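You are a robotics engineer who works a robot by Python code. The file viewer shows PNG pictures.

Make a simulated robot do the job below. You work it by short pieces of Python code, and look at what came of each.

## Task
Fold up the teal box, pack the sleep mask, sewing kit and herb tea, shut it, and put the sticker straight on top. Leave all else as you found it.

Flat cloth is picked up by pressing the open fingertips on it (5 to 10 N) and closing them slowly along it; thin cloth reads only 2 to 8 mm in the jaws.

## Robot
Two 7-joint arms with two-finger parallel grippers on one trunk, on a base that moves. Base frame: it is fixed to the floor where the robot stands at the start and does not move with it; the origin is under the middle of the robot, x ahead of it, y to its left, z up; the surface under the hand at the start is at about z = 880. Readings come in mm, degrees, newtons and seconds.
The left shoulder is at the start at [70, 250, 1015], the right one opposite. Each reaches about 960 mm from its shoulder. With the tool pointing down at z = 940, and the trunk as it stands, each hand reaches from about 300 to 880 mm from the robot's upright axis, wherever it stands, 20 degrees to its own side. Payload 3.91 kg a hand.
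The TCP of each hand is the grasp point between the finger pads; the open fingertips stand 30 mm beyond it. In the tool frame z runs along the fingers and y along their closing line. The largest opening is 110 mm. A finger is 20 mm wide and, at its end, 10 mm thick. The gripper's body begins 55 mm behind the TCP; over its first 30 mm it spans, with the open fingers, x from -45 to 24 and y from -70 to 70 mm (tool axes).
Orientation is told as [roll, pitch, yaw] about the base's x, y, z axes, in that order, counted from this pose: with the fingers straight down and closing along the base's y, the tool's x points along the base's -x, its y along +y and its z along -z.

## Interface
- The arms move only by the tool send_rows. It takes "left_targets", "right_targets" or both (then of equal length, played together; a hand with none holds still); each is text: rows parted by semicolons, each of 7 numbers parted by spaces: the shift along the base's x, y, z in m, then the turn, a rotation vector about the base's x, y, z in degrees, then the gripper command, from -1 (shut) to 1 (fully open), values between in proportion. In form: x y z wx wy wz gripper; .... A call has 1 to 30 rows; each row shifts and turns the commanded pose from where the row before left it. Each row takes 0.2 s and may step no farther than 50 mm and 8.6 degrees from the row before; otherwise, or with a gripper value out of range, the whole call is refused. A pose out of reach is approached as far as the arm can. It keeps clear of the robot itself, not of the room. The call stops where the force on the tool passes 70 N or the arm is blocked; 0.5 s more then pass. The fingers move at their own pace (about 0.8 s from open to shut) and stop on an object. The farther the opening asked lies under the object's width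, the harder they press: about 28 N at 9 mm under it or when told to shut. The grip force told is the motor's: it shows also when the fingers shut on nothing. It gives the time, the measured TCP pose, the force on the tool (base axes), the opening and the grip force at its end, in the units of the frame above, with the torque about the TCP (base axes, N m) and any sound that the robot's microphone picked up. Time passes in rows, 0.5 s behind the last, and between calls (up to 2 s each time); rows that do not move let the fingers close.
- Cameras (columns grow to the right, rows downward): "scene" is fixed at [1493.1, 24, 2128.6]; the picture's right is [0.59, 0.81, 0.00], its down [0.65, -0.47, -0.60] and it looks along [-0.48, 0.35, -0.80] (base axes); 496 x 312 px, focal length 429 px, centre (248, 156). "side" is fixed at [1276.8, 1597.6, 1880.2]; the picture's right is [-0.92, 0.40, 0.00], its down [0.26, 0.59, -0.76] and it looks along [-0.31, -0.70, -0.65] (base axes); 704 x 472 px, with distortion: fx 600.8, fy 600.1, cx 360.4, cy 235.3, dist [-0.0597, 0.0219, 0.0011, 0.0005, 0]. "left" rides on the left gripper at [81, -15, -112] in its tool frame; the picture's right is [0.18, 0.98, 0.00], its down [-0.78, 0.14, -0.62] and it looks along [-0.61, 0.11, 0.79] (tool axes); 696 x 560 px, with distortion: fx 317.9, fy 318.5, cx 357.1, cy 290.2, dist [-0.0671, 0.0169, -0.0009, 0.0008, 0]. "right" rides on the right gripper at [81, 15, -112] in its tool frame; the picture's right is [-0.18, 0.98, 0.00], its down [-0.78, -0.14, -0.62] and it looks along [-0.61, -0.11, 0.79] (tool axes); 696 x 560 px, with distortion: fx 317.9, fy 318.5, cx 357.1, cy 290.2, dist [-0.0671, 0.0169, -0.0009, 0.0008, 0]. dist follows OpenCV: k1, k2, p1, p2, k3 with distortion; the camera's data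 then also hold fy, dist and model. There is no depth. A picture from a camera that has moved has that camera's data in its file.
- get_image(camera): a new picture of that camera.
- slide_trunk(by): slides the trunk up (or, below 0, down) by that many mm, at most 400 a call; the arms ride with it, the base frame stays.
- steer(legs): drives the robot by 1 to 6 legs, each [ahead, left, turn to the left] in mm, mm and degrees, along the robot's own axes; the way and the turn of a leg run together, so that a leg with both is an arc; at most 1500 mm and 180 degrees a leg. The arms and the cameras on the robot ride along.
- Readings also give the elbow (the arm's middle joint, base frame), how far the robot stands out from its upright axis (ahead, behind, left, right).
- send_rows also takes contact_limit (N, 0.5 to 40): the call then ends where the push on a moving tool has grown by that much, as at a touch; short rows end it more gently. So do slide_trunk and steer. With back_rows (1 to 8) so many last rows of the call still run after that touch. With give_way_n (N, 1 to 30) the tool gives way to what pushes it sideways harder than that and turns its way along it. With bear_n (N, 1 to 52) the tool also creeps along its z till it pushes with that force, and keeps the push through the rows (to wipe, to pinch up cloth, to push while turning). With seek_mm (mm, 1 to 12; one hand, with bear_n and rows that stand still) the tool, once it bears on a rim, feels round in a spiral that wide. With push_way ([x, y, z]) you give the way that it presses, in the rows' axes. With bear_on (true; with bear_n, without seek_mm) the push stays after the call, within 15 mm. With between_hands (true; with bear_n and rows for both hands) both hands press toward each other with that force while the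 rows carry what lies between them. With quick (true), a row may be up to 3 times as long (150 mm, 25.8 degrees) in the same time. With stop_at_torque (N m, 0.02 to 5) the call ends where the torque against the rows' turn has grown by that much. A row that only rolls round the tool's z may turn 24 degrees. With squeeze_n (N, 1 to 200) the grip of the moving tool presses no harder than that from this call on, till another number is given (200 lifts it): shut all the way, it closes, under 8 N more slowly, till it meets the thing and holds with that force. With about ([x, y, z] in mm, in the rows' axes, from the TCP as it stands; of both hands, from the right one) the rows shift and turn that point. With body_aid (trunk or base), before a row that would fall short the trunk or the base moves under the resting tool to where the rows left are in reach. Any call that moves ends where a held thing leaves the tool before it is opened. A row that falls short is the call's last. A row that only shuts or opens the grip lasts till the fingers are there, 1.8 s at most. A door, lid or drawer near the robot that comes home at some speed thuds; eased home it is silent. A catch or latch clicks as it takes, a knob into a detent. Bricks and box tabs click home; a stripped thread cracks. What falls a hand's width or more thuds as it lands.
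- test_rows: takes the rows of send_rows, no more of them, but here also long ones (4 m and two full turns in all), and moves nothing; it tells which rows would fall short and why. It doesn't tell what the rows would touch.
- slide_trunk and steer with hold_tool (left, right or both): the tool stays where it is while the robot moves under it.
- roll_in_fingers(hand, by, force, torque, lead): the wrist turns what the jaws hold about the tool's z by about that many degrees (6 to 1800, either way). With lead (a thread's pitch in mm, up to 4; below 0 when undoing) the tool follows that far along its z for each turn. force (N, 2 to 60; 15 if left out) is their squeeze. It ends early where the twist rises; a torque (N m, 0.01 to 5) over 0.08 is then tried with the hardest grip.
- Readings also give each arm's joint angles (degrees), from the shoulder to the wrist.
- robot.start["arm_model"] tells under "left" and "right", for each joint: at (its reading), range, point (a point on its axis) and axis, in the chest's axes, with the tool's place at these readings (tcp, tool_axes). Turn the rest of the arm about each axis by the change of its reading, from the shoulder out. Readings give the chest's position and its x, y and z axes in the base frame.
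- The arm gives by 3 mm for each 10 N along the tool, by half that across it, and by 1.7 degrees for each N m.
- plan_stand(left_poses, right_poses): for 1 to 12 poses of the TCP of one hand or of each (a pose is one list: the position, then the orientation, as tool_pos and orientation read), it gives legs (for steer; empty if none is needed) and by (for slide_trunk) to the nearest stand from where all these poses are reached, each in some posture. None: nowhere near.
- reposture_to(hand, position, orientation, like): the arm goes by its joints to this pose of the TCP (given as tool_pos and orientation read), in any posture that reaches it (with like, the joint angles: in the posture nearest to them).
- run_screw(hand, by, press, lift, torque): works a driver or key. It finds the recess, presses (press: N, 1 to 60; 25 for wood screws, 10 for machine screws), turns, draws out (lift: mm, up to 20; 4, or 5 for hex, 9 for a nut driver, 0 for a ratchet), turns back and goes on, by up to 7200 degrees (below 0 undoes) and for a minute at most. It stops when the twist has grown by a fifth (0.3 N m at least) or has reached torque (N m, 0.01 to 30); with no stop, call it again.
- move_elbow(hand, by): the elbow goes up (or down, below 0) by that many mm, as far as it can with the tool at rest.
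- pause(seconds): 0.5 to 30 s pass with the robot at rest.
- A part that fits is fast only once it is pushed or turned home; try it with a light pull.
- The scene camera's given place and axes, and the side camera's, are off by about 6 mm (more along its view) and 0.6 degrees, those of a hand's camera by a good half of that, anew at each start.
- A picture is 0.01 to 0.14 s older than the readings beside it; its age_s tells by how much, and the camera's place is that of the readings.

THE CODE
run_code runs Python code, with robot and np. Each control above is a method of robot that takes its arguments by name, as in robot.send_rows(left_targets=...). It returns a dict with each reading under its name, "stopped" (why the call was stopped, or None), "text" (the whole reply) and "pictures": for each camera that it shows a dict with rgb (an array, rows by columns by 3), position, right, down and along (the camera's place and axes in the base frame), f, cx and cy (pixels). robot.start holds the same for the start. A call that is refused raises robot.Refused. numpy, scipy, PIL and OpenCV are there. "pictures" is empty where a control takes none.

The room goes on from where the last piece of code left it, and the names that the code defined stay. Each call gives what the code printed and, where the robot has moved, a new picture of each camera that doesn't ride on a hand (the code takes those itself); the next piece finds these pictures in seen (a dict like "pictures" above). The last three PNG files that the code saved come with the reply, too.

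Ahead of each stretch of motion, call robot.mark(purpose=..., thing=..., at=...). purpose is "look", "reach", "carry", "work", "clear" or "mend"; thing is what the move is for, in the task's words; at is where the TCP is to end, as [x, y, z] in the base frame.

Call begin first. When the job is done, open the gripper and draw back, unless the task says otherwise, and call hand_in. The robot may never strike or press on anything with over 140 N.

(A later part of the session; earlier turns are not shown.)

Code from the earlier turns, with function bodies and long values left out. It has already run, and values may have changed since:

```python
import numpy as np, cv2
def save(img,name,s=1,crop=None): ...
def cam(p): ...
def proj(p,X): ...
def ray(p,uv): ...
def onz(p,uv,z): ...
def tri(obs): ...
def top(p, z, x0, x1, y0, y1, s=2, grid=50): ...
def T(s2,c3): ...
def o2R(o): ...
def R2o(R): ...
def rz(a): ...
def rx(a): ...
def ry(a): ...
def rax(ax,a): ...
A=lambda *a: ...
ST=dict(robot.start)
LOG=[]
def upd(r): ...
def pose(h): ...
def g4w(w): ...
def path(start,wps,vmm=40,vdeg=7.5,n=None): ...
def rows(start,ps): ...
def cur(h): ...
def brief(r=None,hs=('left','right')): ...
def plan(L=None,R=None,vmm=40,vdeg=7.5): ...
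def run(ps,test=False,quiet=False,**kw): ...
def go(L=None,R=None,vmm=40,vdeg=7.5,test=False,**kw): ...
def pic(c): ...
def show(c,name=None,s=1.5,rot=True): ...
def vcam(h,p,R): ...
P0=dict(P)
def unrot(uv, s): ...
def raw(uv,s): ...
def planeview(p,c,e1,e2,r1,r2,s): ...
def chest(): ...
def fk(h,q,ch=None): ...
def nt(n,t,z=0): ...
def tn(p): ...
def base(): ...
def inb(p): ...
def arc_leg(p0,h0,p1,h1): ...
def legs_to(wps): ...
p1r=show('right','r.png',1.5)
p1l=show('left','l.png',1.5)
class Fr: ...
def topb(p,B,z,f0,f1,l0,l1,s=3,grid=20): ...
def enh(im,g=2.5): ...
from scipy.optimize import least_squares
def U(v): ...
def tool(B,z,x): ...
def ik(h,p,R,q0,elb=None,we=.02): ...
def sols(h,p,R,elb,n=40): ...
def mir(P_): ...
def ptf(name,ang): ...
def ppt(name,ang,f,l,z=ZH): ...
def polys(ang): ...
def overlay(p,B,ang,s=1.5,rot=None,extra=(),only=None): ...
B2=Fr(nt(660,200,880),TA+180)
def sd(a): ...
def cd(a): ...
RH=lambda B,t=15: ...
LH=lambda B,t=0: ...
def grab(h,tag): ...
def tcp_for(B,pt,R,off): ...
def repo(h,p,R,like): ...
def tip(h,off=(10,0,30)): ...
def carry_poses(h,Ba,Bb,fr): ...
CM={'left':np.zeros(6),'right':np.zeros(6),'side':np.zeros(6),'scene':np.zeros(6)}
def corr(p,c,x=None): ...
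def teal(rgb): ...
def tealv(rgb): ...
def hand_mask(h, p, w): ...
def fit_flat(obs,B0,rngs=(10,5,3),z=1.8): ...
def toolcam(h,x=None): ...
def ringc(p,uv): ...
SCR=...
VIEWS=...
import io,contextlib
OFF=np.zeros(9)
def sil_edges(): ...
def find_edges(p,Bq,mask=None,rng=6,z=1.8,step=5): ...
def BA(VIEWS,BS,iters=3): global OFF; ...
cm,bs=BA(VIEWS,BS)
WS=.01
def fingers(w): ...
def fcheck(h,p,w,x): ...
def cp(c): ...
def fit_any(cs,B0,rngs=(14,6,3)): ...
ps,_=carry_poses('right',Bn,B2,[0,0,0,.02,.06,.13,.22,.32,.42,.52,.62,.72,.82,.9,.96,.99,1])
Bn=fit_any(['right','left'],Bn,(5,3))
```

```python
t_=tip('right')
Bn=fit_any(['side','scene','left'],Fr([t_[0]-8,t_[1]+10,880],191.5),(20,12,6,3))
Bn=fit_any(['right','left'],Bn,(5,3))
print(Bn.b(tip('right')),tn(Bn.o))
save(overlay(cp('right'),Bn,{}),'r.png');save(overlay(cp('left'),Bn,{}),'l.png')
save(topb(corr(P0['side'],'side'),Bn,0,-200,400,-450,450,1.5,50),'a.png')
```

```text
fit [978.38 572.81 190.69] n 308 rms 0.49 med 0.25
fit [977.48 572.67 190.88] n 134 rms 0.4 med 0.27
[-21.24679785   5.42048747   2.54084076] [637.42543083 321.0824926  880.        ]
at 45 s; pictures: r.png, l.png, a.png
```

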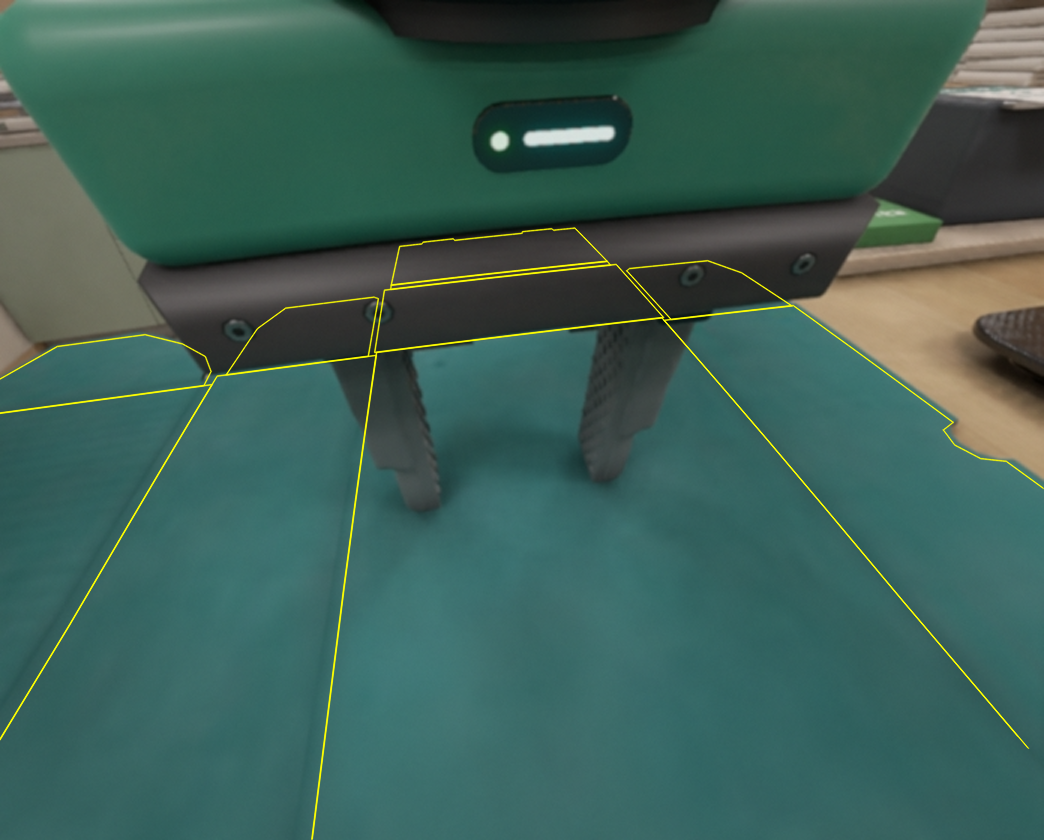

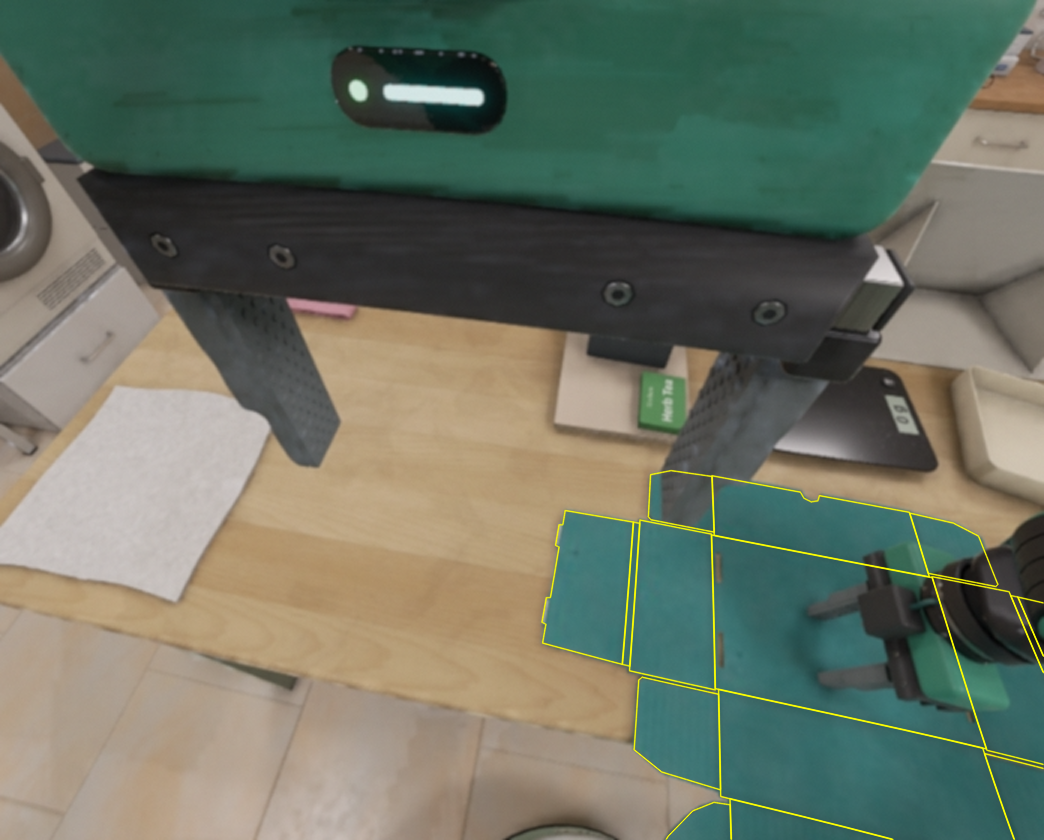

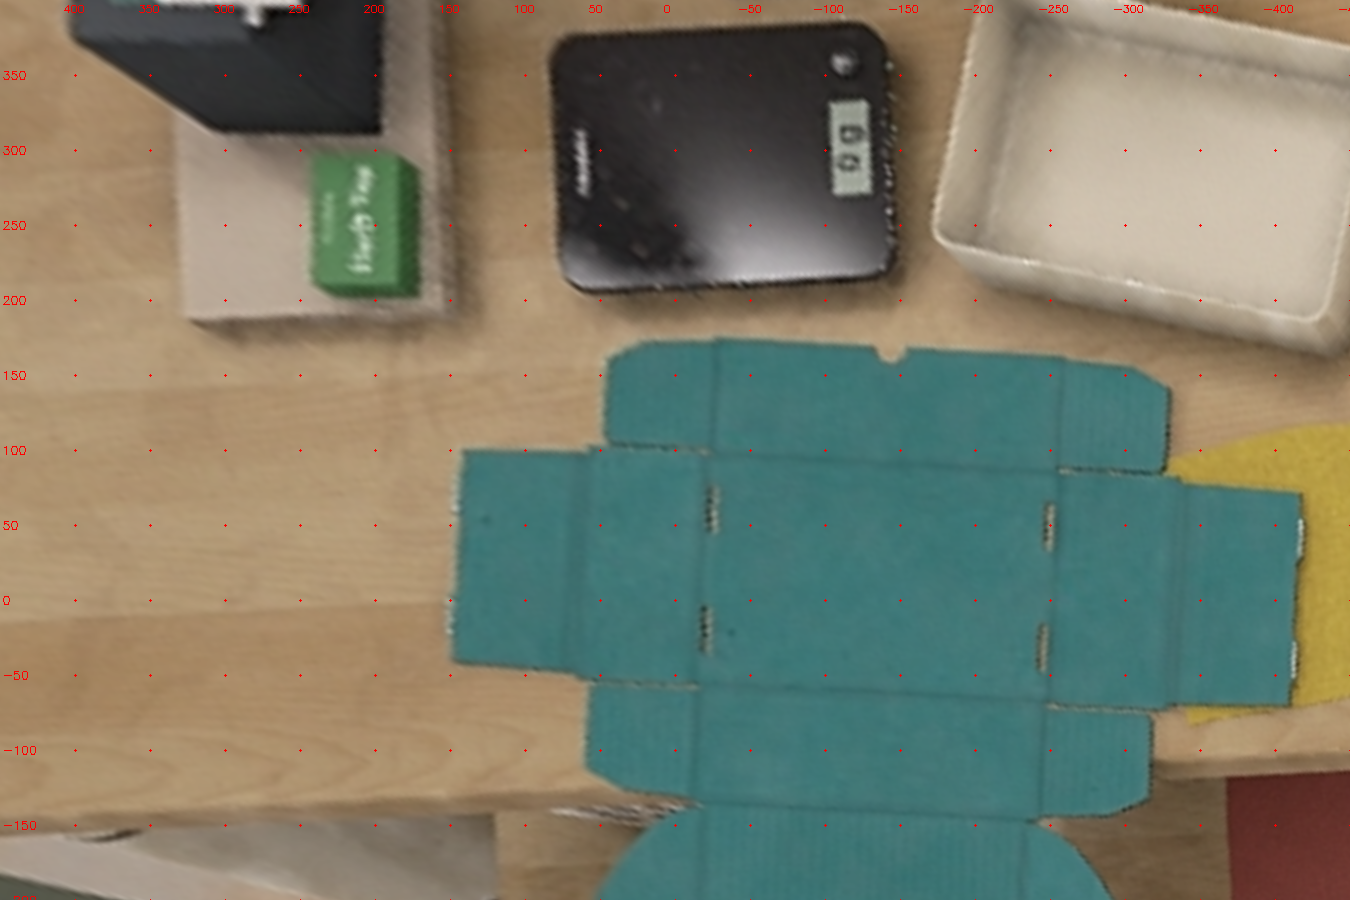

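```python
B=Bn
def R_(h): return pose(h)[1]
Rh=RH(B); off=(10,0,30)
robot.mark(purpose='reach',thing='teal box base (hold it down)',at=list(tcp_for(B,(-3,-50,2),Rh,off)))
t0=B.b(tip('right'))
go(R=[(tcp_for(B,t0+A(2,-5,9),Rh,off),Rh),(tcp_for(B,(-4,-46,11),Rh,off),Rh),(tcp_for(B,(-3,-50,5),Rh,off),Rh)],vmm=16,quiet=True)
def still(h,n): c=cur(h); return [c]*n
run({'right':still('right',6)},bear_n=20,push_way=[0,0,-1],bear_on=True)
Rw=tool(B,(-sd(3),0,-cd(3)),(0,1,0)); print(B.R.T@Rw)
sy=np.sign((B.R.T@Rw)[0,1]); offW=(0,55*sy,30)
pw=tcp_for(B,(160,42,90),Rw,offW)
q,e=ik('left',pw,Rw,A(97,13,-126,86,101,-57,-22),1250,.3); print(q.round(),e,B.b(fk('left',q)[2][3]))
robot.mark(purpose='reach',thing='front wall of the teal box',at=list(tcp_for(B,(156,42,0),Rw,offW)))
repo('left',pw,Rw,q)
VIEWS+=[('left',pic('left'),110,1),('right',pic('right'),49.5,1),('side',pic('side'),None,1)]
save(overlay(cp('left'),B,{}),'l.png');save(overlay(cp('right'),B,{}),'r.png')
```

```text
t 47.9 stopped: None
  left [1134.9, 285.4, 1264.2] [0.2, 0.0, -166.3] F [0.1, -0.3, -0.2] M [0.0, 0.01, 0.01] w 110.1 0.0 elb [1404.7, 40.4, 1531.3] q [-29.3, 139.2, 49.5, 120.9, 130.0, -76.1, 58.7]
  right [970.8, 620.8, 915.2] [0.0, -14.8, -79.0] F [1.6, 2.7, 20.3] M [0.14, -0.06, 0.04] w 49.4 0.0 elb [1044.0, 1013.1, 1209.2] q [79.8, 47.2, -103.0, 110.2, 82.0, -59.7, -23.8]
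  > right joints allow a turn about the tool's z of: [200.0, -150.0]
  > stops so far: 1, the hardest at 88 N
[[-3.65825784e-18  9.98629535e-01 -5.23359562e-02]
 [ 1.00000000e+00  4.17342609e-18 -7.93248709e-19]
 [ 0.00000000e+00 -5.23359562e-02 -9.98629535e-01]]
[ 88.   2. -99.  67.  95. -82. -28.] 1.7501419651380815e-05 [-72.78839807 355.31706977 370.00015247]
t 54.4 stopped: None
  left [880.8, 511.2, 1002.8] [-2.9, -0.1, 100.8] F [0.6, 0.1, -0.1] M [0.01, 0.01, 0.0] w 110.1 0.0 elb [1115.9, 232.8, 1237.8] q [86.3, 2.3, -95.7, 68.1, 91.2, -84.3, -27.3]
  right [970.7, 620.9, 915.2] [0.0, -15.1, -78.8] F [2.0, 0.8, 20.0] M [0.07, -0.08, 0.0] w 49.4 0.0 elb [1047.7, 1012.1, 1209.5] q [79.6, 47.2, -103.1, 110.2, 81.8, -59.3, -23.7]
  > stops so far: 1, the hardest at 88 N
at 54 s; pictures: scene, side, l.png, r.png
```

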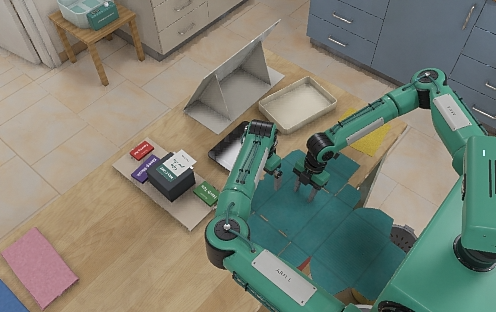

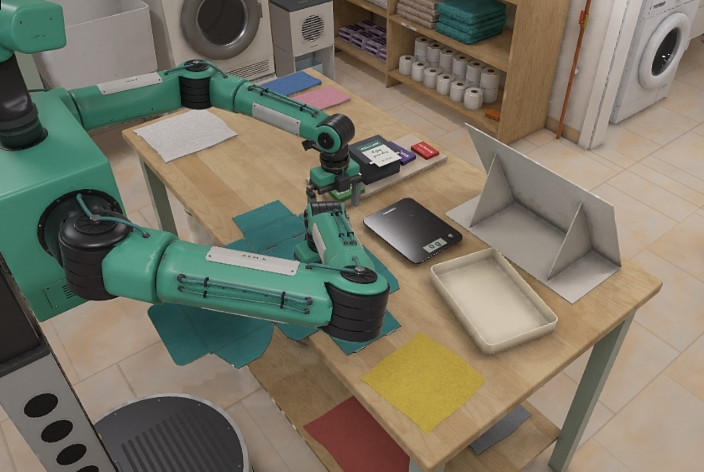

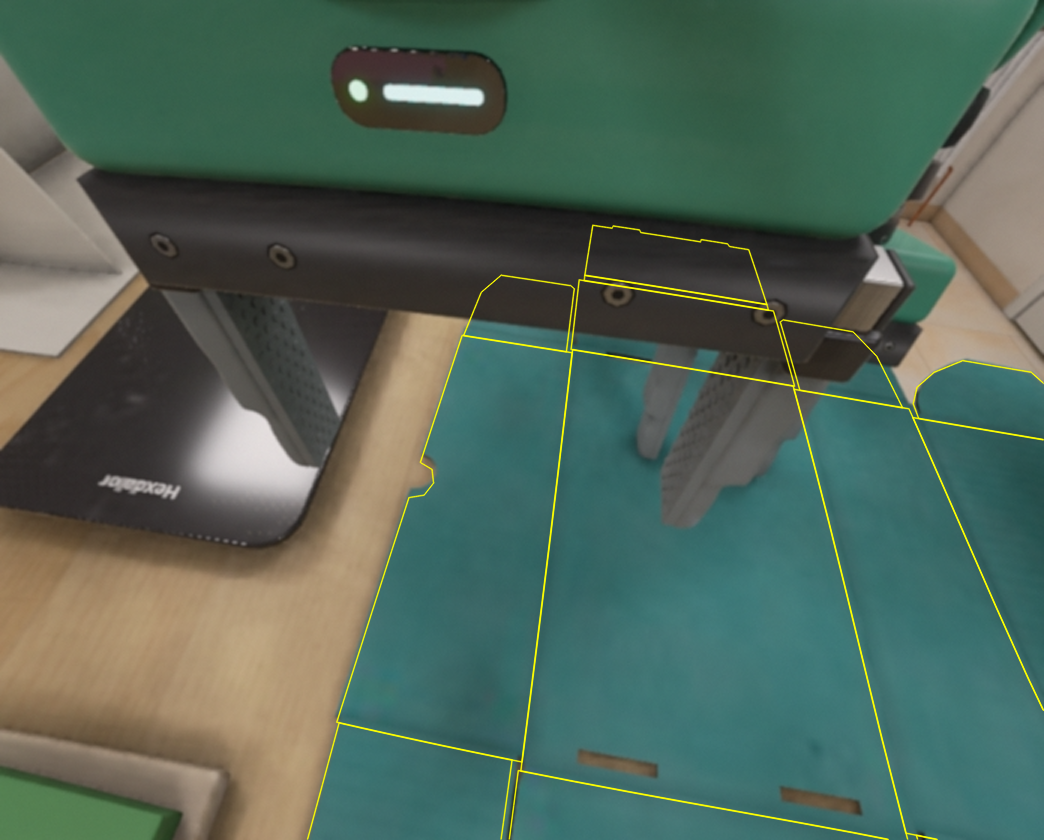

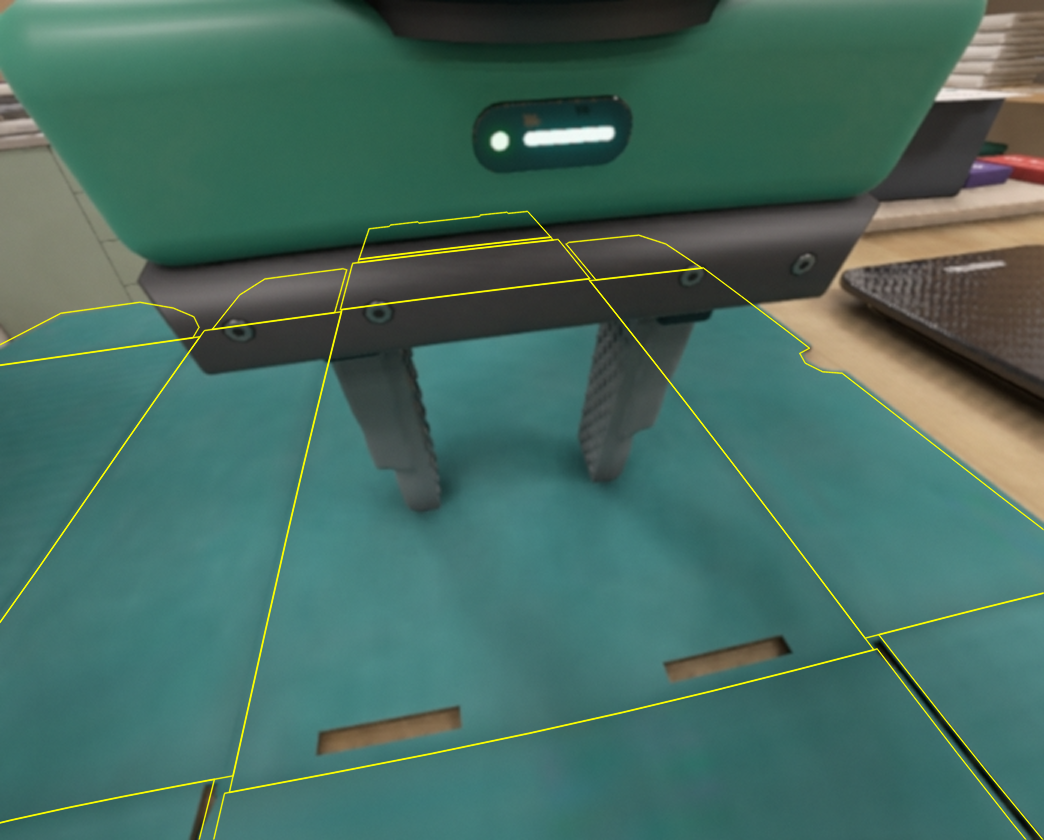

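```python
def rel(h,ds,R=None,g=None):
    p,R1,g1=cur(h); out=[]
    for d in ds: p=p+np.array(d,float); out.append((p,R1,g1 if g is None else g))
    return out
def Bv(*v): return B.R@A(*v)
go(L=[(tcp_for(B,(159,42,9),Rw,offW),Rw)],vmm=25,quiet=True)
print(B.b(tip('left',offW)))
run({'left':rel('left',[Bv(0,0,-2)]*8)},contact_limit=3); print(B.b(tip('left',offW)))
save(overlay(cp('left'),B,{}),'l.png')
```

```text
[158.69564225  43.06756962   9.46956518]
t 57.3 stopped: stopped in row 7 (left hand): the force on the tool changed by as much as was asked; the commanded pose now lies on the row's line, as far along as the tool got
  left [882.5, 510.5, 914.0] [-3.0, 0.0, 100.9] F [-0.7, 0.0, -0.1] M [0.01, 0.03, 0.01] w 110.1 0.1 elb [1119.0, 244.1, 1191.5] q [79.7, 0.7, -99.4, 63.6, 87.4, -78.3, -29.1]
  right [970.7, 620.9, 915.2] [0.0, -15.1, -78.8] F [2.4, 1.2, 19.3] M [0.05, -0.1, -0.02] w 49.4 0.0 elb [1045.9, 1011.5, 1209.7] q [79.7, 47.2, -103.0, 110.3, 81.9, -59.5, -23.6]
  > left joints allow a turn about the tool's z of: [140.0, -200.0]
  > stops so far: 1, the hardest at 88 N
  > stopped in row 7 (left hand): the force on the tool changed by as much as was asked; the commanded pose now lies on the row's line, as far along as the tool got
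[158.3602259   43.14309192   1.16263636]
at 57 s; pictures: scene, side, l.png
```

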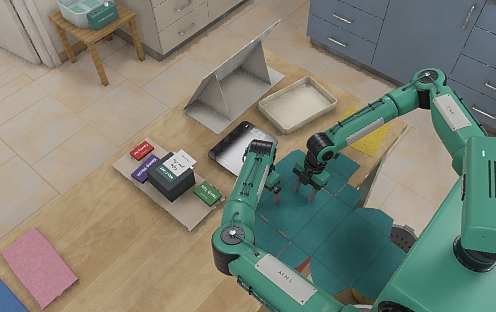

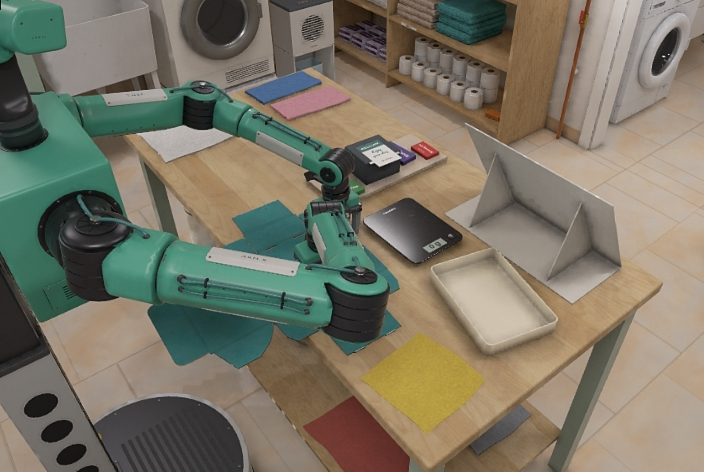

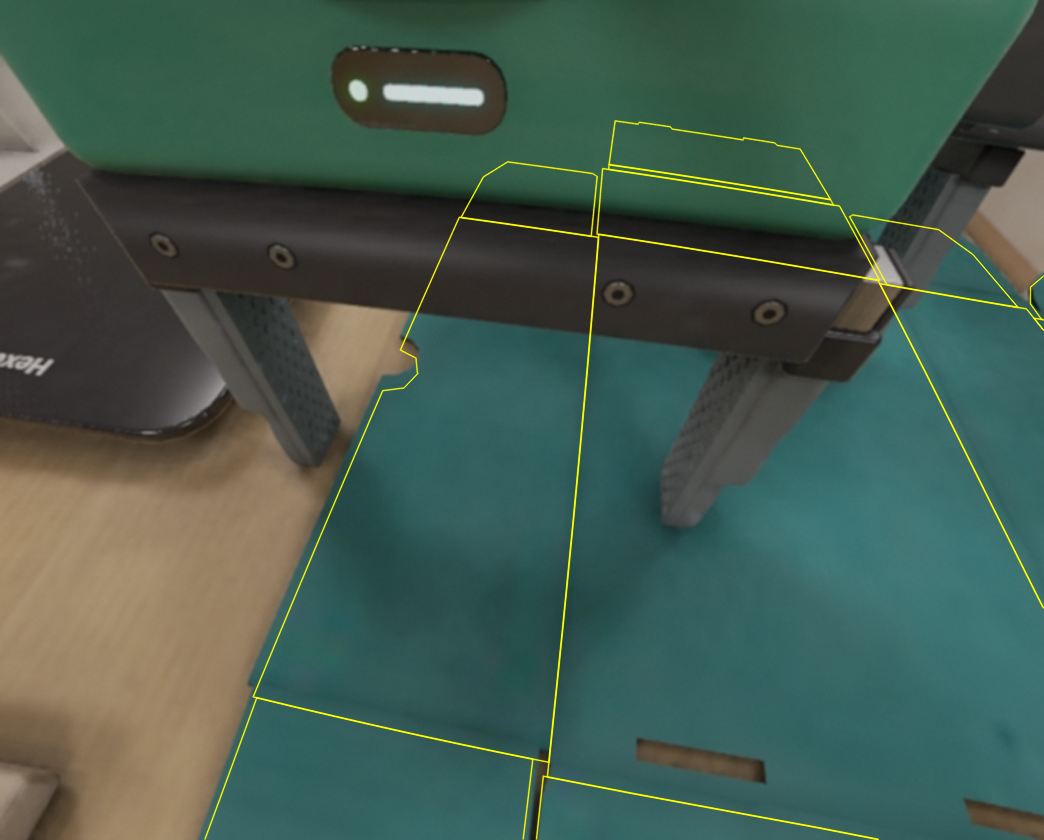

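```python
VIEWS+=[('left',pic('left'),110,1)]
_ff=fit_flat
def fit_flat(obs,B0,rngs=(10,5,3),z=1.8):
    try: return _ff(obs,B0,rngs,z)
    except ValueError: print('fit failed'); return B0
import re,inspect
def BA(VIEWS,BS,iters=3):
    global OFF
    cams=list(CM); nb=len(BS)
    x=np.r_[np.concatenate([CM[c] for c in cams]),np.concatenate([[b.o[0],b.o[1],b.a] for b in BS]),np.zeros(9),24,-67,44,24]
    un=lambda x:({c:x[6*i:6*i+6] for i,c in enumerate(cams)},[Fr([x[24+3*i],x[25+3*i],880],x[26+3*i]) for i in range(nb)],x[-13:-4],x[-4:])
    for it in range(iters):
        cm,bs,_,_=un(x); Es=[]
        for c,p,w,k in VIEWS:
            pc=corr(p,c,cm[c]); m=hand_mask(c,p,w) if w else None
            with contextlib.redirect_stdout(io.StringIO()): bq=fit_flat([(pc,m)],bs[k],(4,3))
            E=find_edges(pc,bq,m,2.5); Es.append((c,p,k,*[np.array([e[j] for e in E]) for j in range(5)]))
        def f(x,parts=False):
            cm,bs,of,s=un(x); R_=[]
            for c,p,k,X,uv,nn,n,g in Es:
                R_.append(((proj(corr(p,c,cm[c]),bs[k].w(np.c_[X-n*of[g][:,None],np.full(len(X),1.8)]))-uv)*nn).sum(1)*.5)
            for h in('left','right'):
                R_.append((proj(toolcam(h,cm[h]),np.array([[s[0],y,s[1]] for y in(s[2],s[3],-s[3],-s[2])]))-np.array(SCR[h])).ravel()*WS)
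            if parts: return R_
            for c in cams: R_.append(cm[c]/(A(3,3,3,.35,.35,.35) if c in('left','right') else A(6,6,10,.6,.6,.6)))
            R_.append([(s[0]-24)/1.]); R_.append((of+OFF)/1.5)
            return np.concatenate(R_)
        x=least_squares(f,x,loss='soft_l1',f_scale=1.5).x; res=f(x,True); OFF=OFF+x[-13:-4]; x[-13:-4]=0
    cm,bs,_,s_=un(x); print({c:v.round(2).tolist() for c,v in cm.items()},[(b.o.round(1),round(b.a,2)) for b in bs],OFF.round(1),s_.round(1))
    print([round(float(np.sqrt(np.mean(np.square(r_)))),2) for r_ in res]); return cm,bs
WS=.3; cm,bs=BA(VIEWS,[bs[0],B]); CM.update(cm); B=bs[1]
print(B.b(tip('left',offW)))
robot.mark(purpose='work',thing='front wall of the teal box (fold up)',at=list(tcp_for(B,(45,42,50),Rw,offW)))
run({'left':rel('left',[Bv(-1,0,0)]*9)},contact_limit=2.5); print(B.b(tip('left',offW)))
save(overlay(cp('left'),B,{}),'l.png')
```

```text
{'left': [-4.43, -3.61, 5.52, 0.74, 0.46, -0.28], 'right': [1.74, -0.71, -0.15, -0.02, -0.07, -0.32], 'side': [-3.0, 0.8, -3.54, -0.04, 0.28, -0.6], 'scene': [-1.49, -0.83, -1.61, -0.04, 0.55, -0.28]} [(array([939.5, 705.4, 880. ]), np.float64(187.87)), (array([979.6, 574.2, 880. ]), np.float64(190.74))] [ 1.9  0.6  0.9  0.3 -0.2  0.6  0.6 -0.2  0.6] [ 22.5 -63.4  47.2  25.8]
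[0.18, 0.22, 0.36, 0.42, 0.13, 0.1, 0.41, 0.18, 0.22, 0.52, 0.72, 1.21]
[160.58593739  44.69597195   1.16263636]
t 58.7 stopped: stopped in row 4 (left hand): the force on the tool changed by as much as was asked; the commanded pose now lies on the row's line, as far along as the tool got
  left [884.7, 511.8, 913.5] [-2.9, 0.0, 100.8] F [0.4, 0.8, 0.9] M [0.02, 0.07, -0.06] w 109.7 0.0 elb [1121.7, 241.7, 1192.7] q [79.6, 0.8, -99.4, 64.2, 87.2, -78.2, -28.8]
  right [970.7, 620.9, 915.2] [0.0, -15.1, -78.8] F [1.4, 0.6, 19.0] M [0.09, -0.11, -0.03] w 49.4 0.2 elb [1045.9, 1011.5, 1209.7] q [79.7, 47.2, -103.0, 110.3, 81.9, -59.4, -23.7]
  > left joints allow a turn about the tool's z of: [140.0, -200.0]
  > stops so far: 1, the hardest at 88 N
  > stopped in row 4 (left hand): the force on the tool changed by as much as was asked; the commanded pose now lies on the row's line, as far along as the tool got
[158.23966646  43.73555993   0.75580758]
at 59 s; pictures: scene, side, l.png
```

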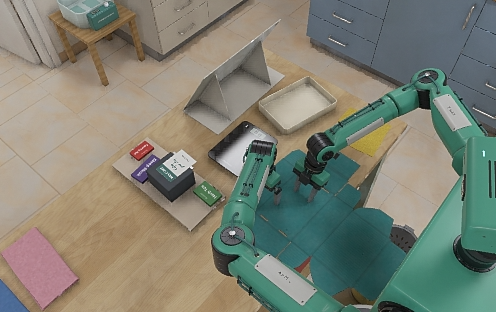

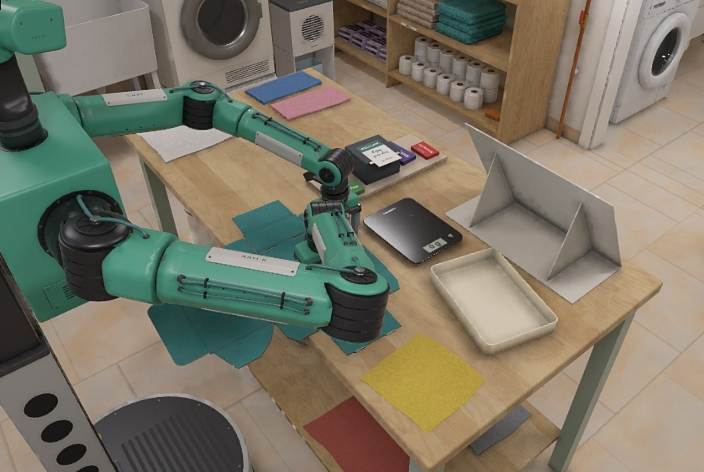

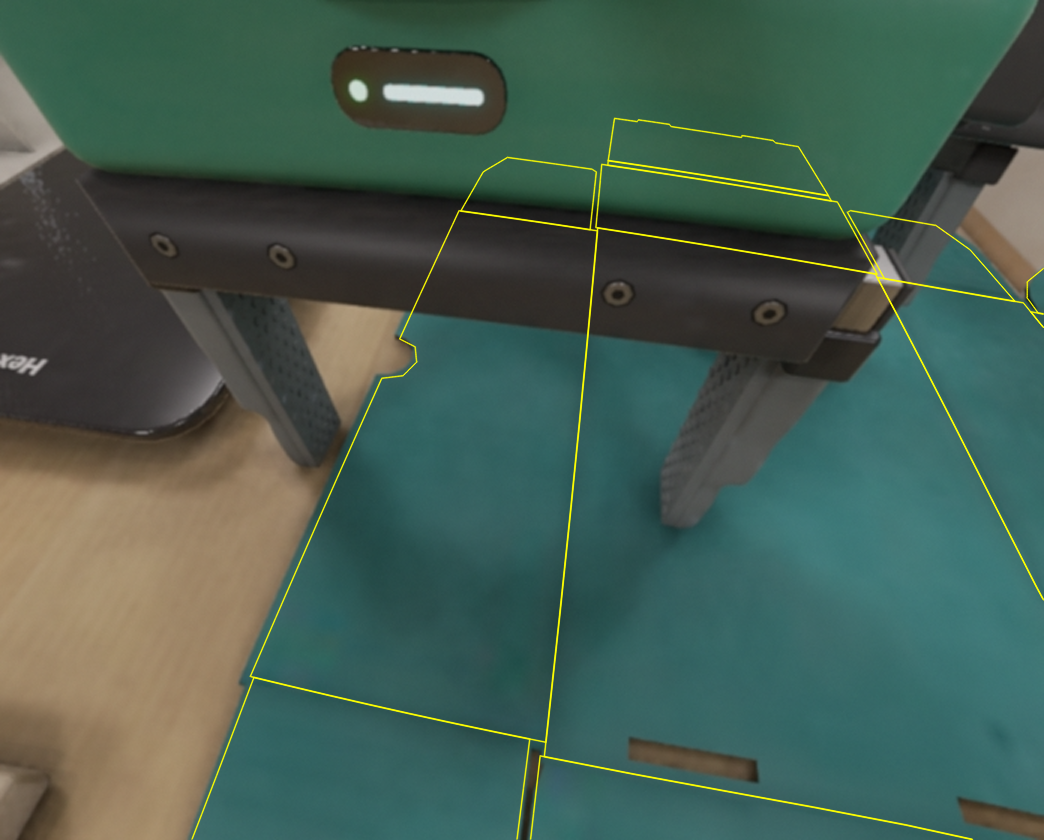

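```python
run({'left':rel('left',[Bv(-1,0,.5)]+[Bv(-1,0,0)]*6)},contact_limit=3); print(B.b(tip('left',offW)))
p=pic('left'); save(np.ascontiguousarray(p['rgb'][::-1,::-1]),'l.png',5,(150,230,300,380))
```

```text
t 60.9 stopped: stopped in row 7 (left hand): the force on the tool changed by as much as was asked; the commanded pose now lies on the row's line, as far along as the tool got
  left [889.2, 511.8, 913.8] [-2.9, 0.0, 101.0] F [-0.9, 1.2, -1.0] M [0.01, 0.04, -0.01] w 110.1 0.1 elb [1119.4, 240.0, 1193.6] q [79.6, 1.2, -99.4, 65.5, 86.9, -78.3, -27.8]
  right [970.7, 620.9, 915.2] [0.0, -15.1, -78.8] F [2.8, 1.1, 19.7] M [0.04, -0.1, 0.01] w 49.4 0.0 elb [1045.9, 1011.5, 1209.7] q [79.7, 47.2, -103.0, 110.3, 81.9, -59.5, -23.6]
  > left joints allow a turn about the tool's z of: [140.0, -200.0]
  > stops so far: 1, the hardest at 88 N
  > stopped in row 7 (left hand): the force on the tool changed by as much as was asked; the commanded pose now lies on the row's line, as far along as the tool got
[153.81792948  44.76040189   1.05580758]
at 61 s; pictures: scene, side, l.png
```

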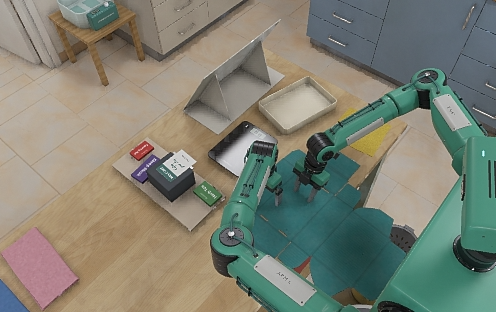

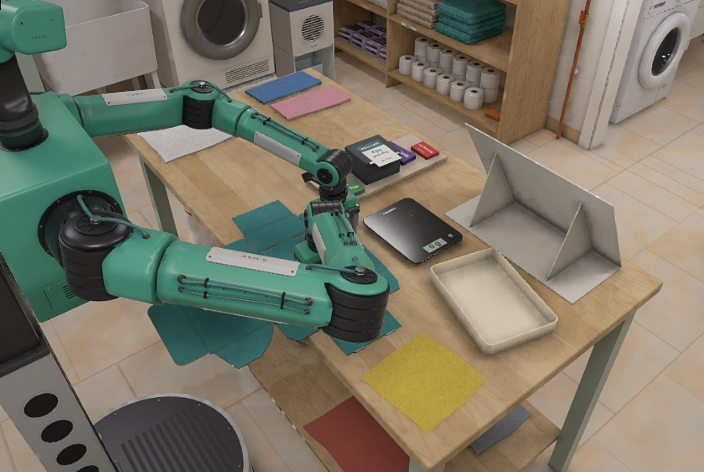

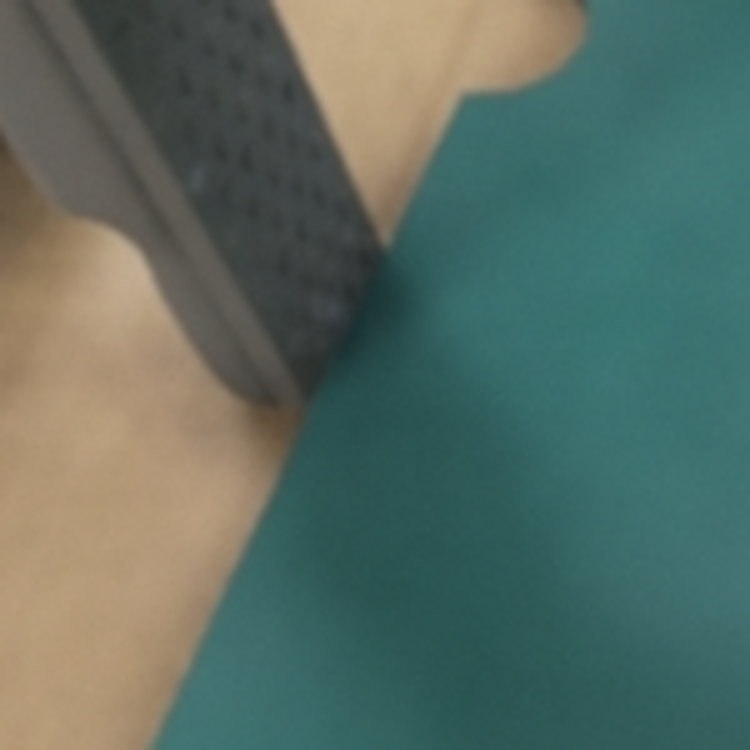

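```python
def arcd(r,ths): 
    pts=[A(r*cd(t),r*sd(t)) for t in ths]; return [b-a for a,b in zip(pts,pts[1:])]
ths=[0,0,0,0,1,2.5,4.5,7,10,13,16,20,24,28,32,36]
run({'left':rel('left',[Bv(d[0],0,d[1]) for d in arcd(78,ths)])},bear_n=4,push_way=[float(v) for v in Bv(-1,0,0)]); print(B.b(tip('left',offW)))
save(overlay(cp('left'),B,{'F':36}),'l.png');save(overlay(cp('right'),B,{'F':36}),'r.png')
```

```text
t 64.2 stopped: None
  left [909.4, 517.4, 959.8] [-2.9, 0.0, 101.0] F [-0.1, 0.0, 0.1] M [-0.02, 0.01, 0.0] w 110.1 0.0 elb [1119.5, 223.2, 1213.0] q [82.7, 3.7, -97.1, 73.2, 87.8, -81.7, -23.1]
  right [970.7, 620.9, 915.2] [0.0, -15.1, -78.8] F [1.0, 0.7, 20.5] M [0.08, -0.1, 0.02] w 49.4 0.1 elb [1045.9, 1011.5, 1209.7] q [79.7, 47.2, -103.0, 110.3, 81.9, -59.4, -23.7]
  > left joints allow a turn about the tool's z of: [140.0, -190.0]
  > stops so far: 1, the hardest at 88 N
[132.92827291  43.02194039  47.05580758]
at 64 s; pictures: scene, side, l.png, r.png
```

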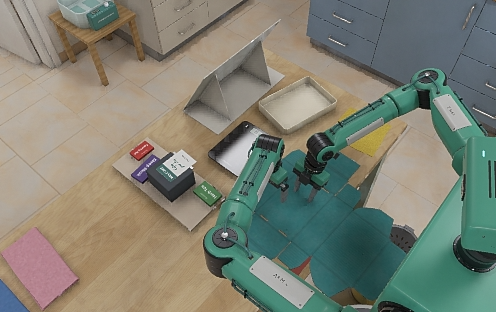

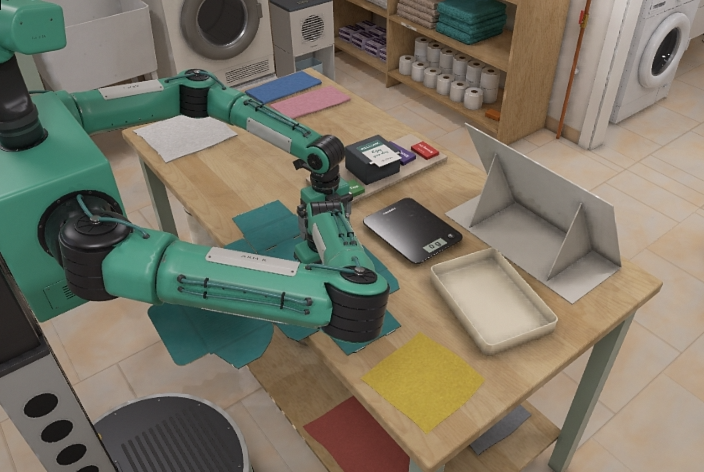

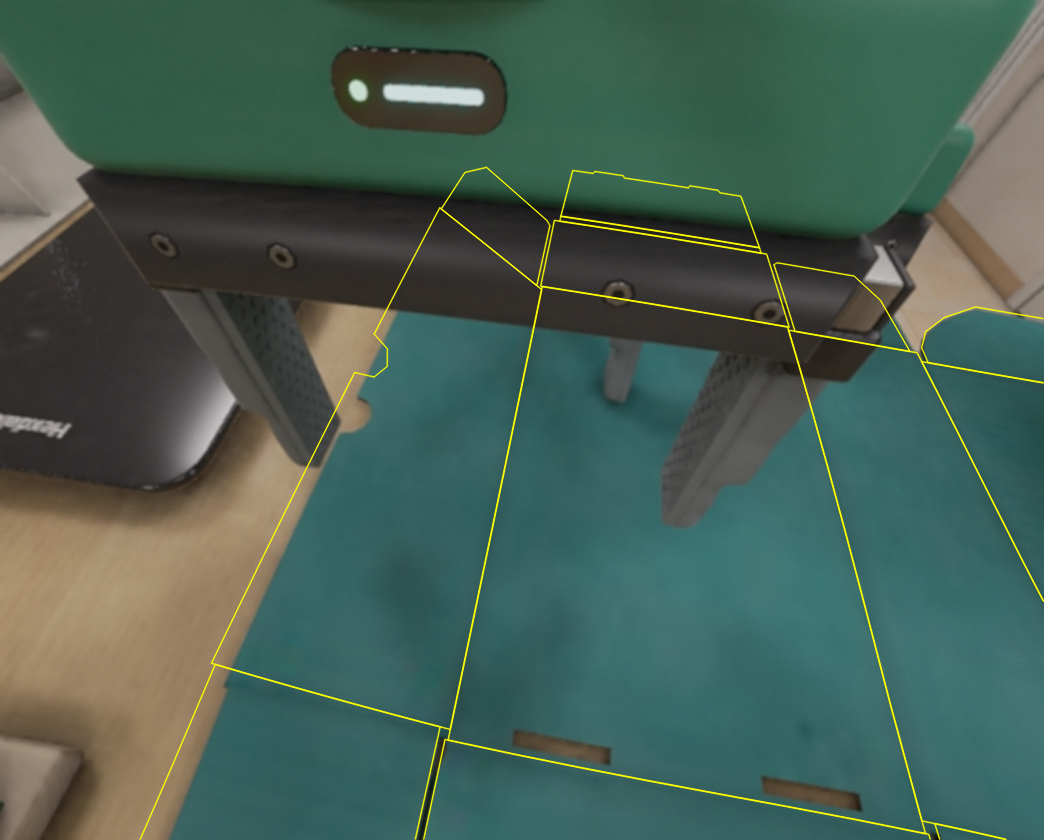

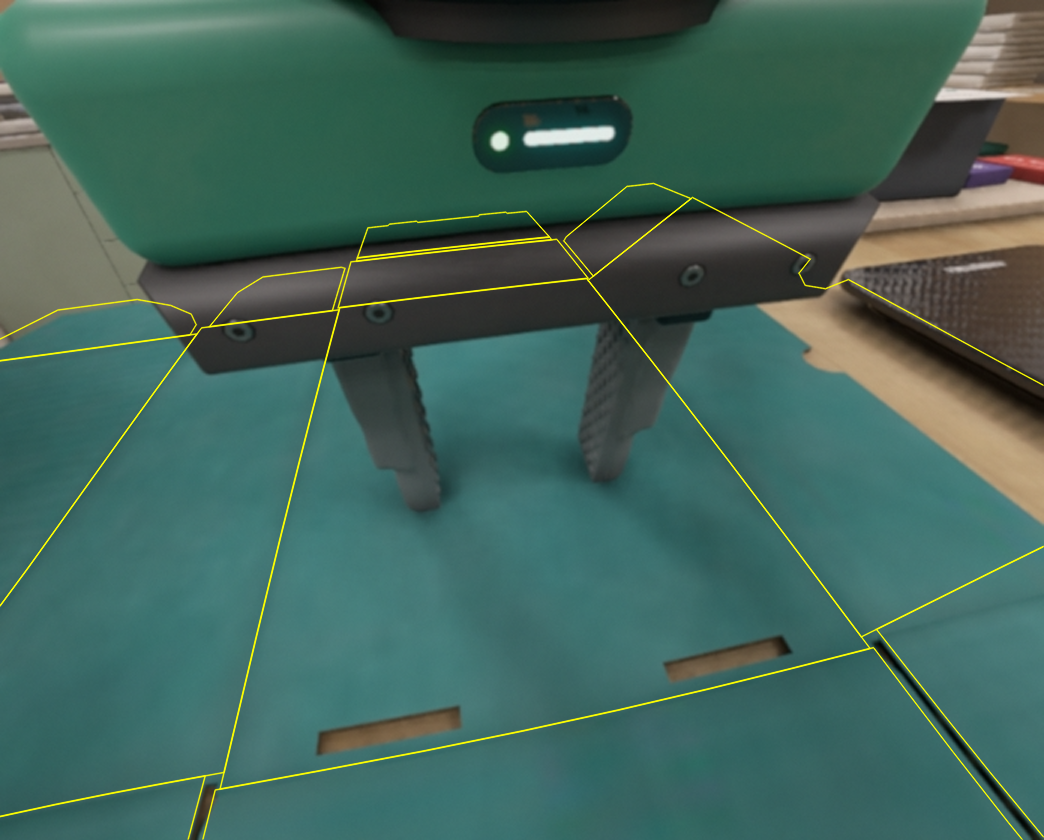

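```python
print(LOG[-1]['text'])
a=VIEWS[7][1]['rgb'];b=pic('right')['rgb']
f_=lambda im:np.ascontiguousarray(im[::-1,::-1])
d=np.clip(128+3*(f_(b).astype(int)-f_(a).astype(int)),0,255).astype(np.uint8)
save(np.vstack([f_(a)[170:420,450:],f_(b)[170:420,450:],d[170:420,450:]]),'a.png',2)
save(enh(topb(cp('left'),B,2,40,190,-20,200,6,10),2),'b.png')
```

```text
t: 64.2
left_tool_pos: [909.4, 517.4, 959.8]
left_orientation: [-2.9, 0.0, 101.0]
left_wrist_force: [-0.1, 0.0, 0.1]
left_moment: [-0.02, 0.01, 0.0]
left_width: 110.1
left_grip_force: 0.0
left_joint angles: [82.7, 3.7, -97.1, 73.2, 87.8, -81.7, -23.1]
left_elbow: [1119.5, 223.2, 1213.0]
right_tool_pos: [970.7, 620.9, 915.2]
right_orientation: [0.0, -15.1, -78.8]
right_wrist_force: [1.0, 0.7, 20.5]
right_still pressing with: 20
right_moment: [0.08, -0.1, 0.02]
right_width: 49.4
right_grip_force: 0.1
right_joint angles: [79.7, 47.2, -103.0, 110.3, 81.9, -59.4, -23.7]
right_elbow: [1045.9, 1011.5, 1209.7]
left joints allow a turn about the tool's z of: [140.0, -190.0]
trunk travel left (down, up): [-700.0, 240.0]
robot x, y, heading: [1511.2, 580.2, -165.9]
stands out: [676.0, 290.0, 328.0, 608.0]
chest position: [1508.4, 583.7, 1266.5]
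chest axes: [[-0.9708, -0.2399, -0.0024], [0.2399, -0.9708, 0.0008], [-0.0025, 0.0002, 1.0]]
stops so far: 1, the hardest at 88 N
at 64 s; pictures: a.png, b.png
```

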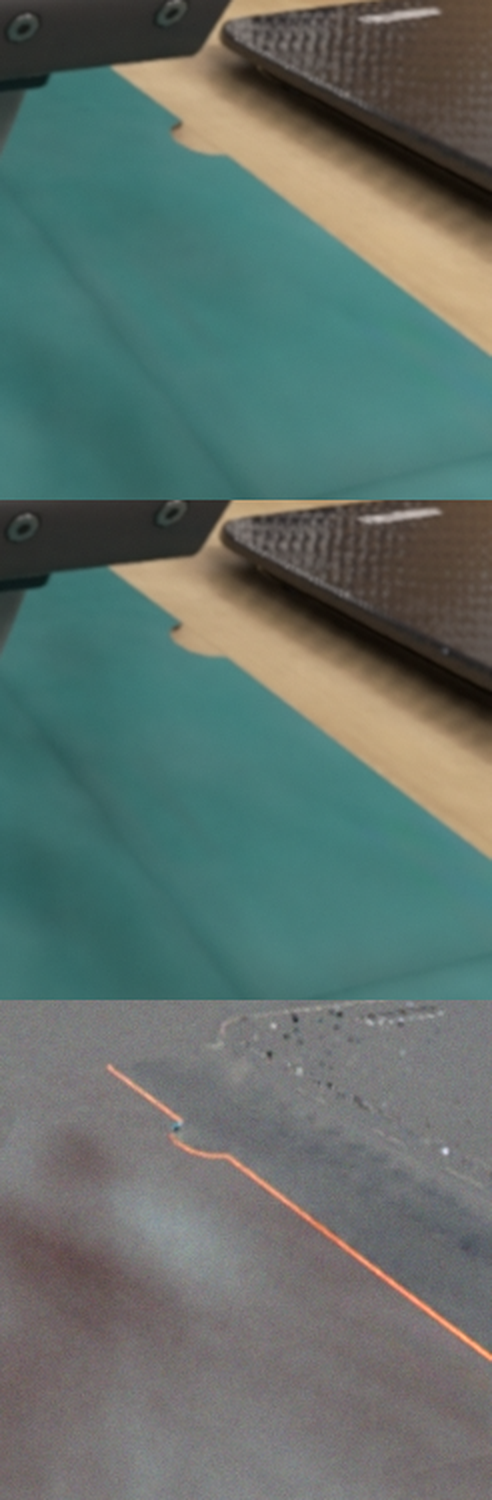

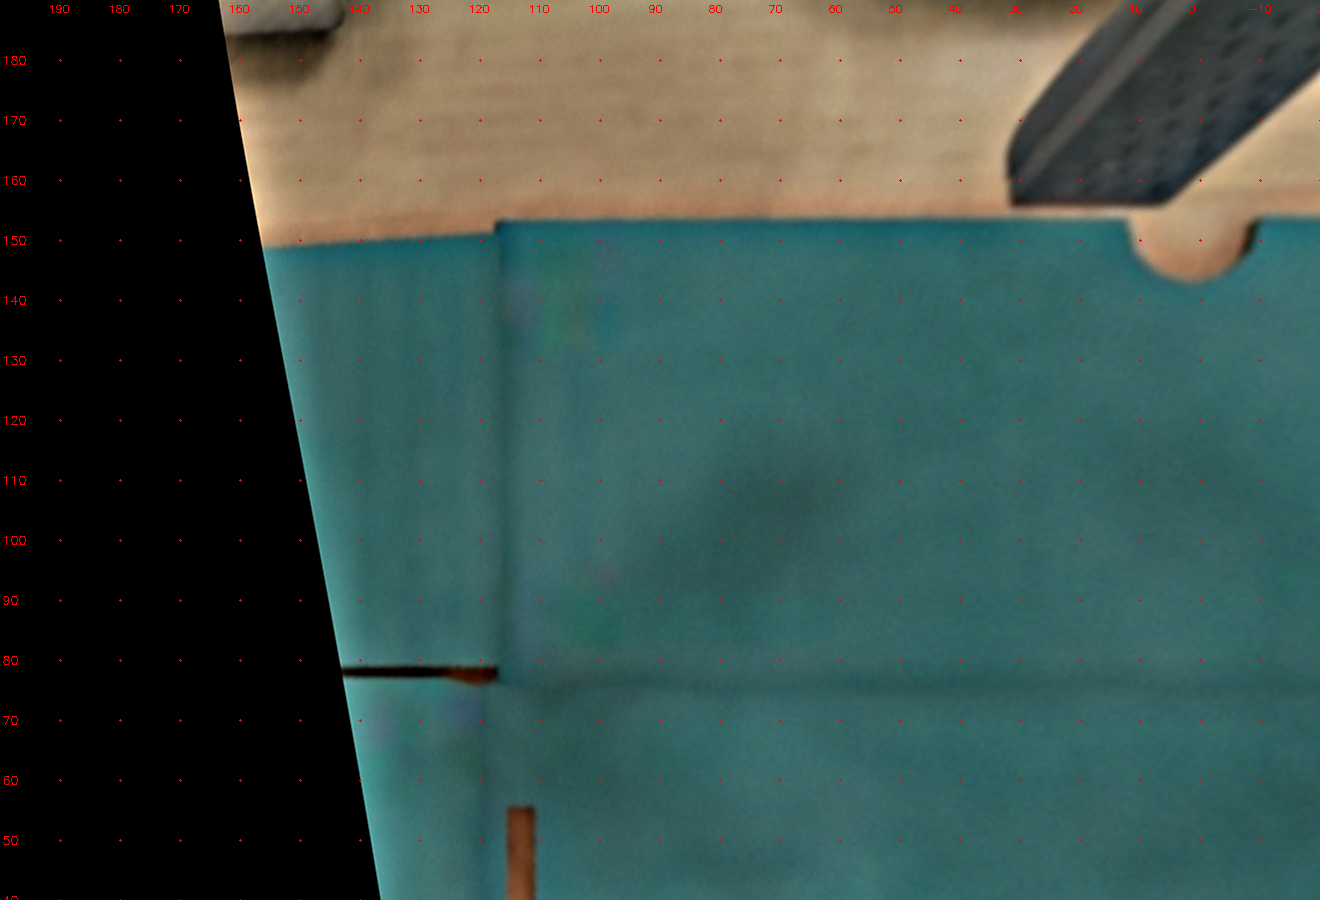

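```python
Rw=tool(B,(-sd(1.8),0,-cd(1.8)),(0,1,0))
robot.mark(purpose='mend',thing='front wall of the teal box',at=list(tcp_for(B,(154,42,1),Rw,offW)))
go(L=[(tcp_for(B,(156.5,42,14),Rw,offW),Rw),(tcp_for(B,(156.5,42,4),Rw,offW),Rw)],vmm=14,quiet=True); print(B.b(tip('left',offW)))
run({'left':rel('left',[Bv(0,0,-1)]*7)},contact_limit=2,quiet=True); print(ST['stopped'],B.b(tip('left',offW)))
def FB(h): return (B.R.T@np.array(ST[h+'_wrist_force'])).round(1)
def st(h,off): print(h,'tip',B.b(tip(h,off)).round(1),'F',FB(h),'w',ST[h+'_width'],ST['stopped'])
run({'left':rel('left',[Bv(-1,0,0)]*3+[Bv(0,0,0)]*3)},quiet=True); st('left',offW); st('right',off)
p=pic('left'); save(np.ascontiguousarray(p['rgb'][::-1,::-1]),'l.png',5,(150,230,300,380))
```

```text
[156.56618823  43.60802498   2.78725974]
stopped in row 5 (left hand): the force on the tool changed by as much as was asked; the commanded pose now lies on the row's line, as far along as the tool got [156.58991281  43.19639755   0.48725974]
left tip [154.2  42.5   0.8] F [ 2.2 -0.3 -0.1] w 110.1 None
right tip [  0.  -49.3   3.6] F [-2.9 -1.  20.5] w 49.4 None
at 68 s; pictures: scene, side, l.png
```

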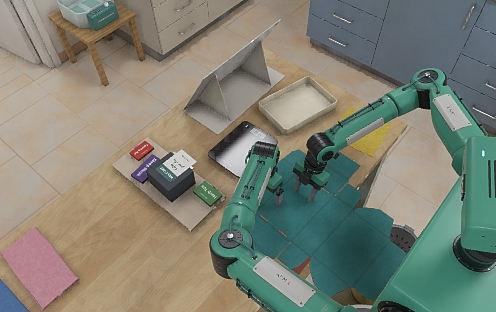

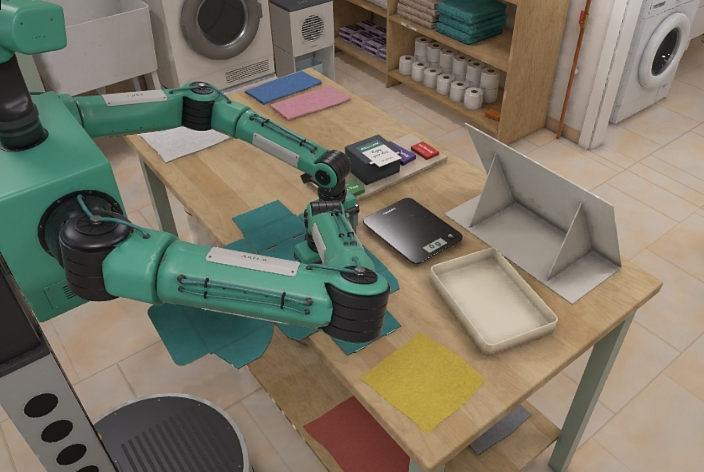

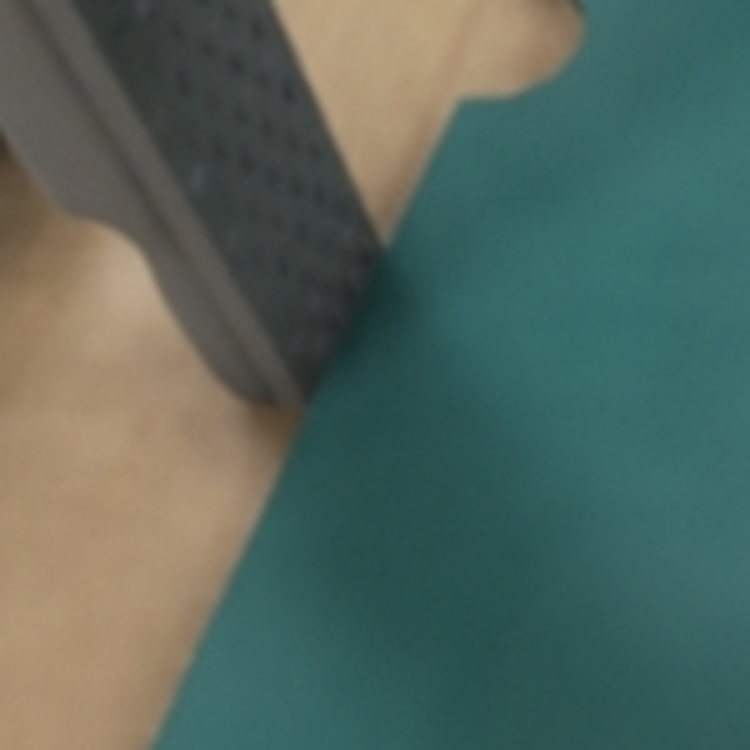

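```python
robot.mark(purpose='work',thing='front wall of the teal box (fold up)',at=list(tcp_for(B,(45,42,50),Rw,offW)))
run({'left':rel('left',[Bv(-.6,0,0),Bv(0,0,0),Bv(-.1,0,1),Bv(-.1,0,2),Bv(-.2,0,2.5),Bv(-.3,0,2.5)]+[Bv(0,0,0)]*2)},quiet=True); st('left',offW); st('right',off)
p=pic('left'); save(np.ascontiguousarray(p['rgb'][::-1,::-1]),'l.png',5,(150,230,300,380))
save(overlay(cp('right'),B,{'F':6}),'r.png')
```

```text
left tip [152.   42.5   9.2] F [-0.2  0.7  0.3] w 110.1 None
right tip [  0.  -49.3   3.6] F [-2.2 -0.3 20.1] w 49.4 None
at 70 s; pictures: scene, side, l.png, r.png
```

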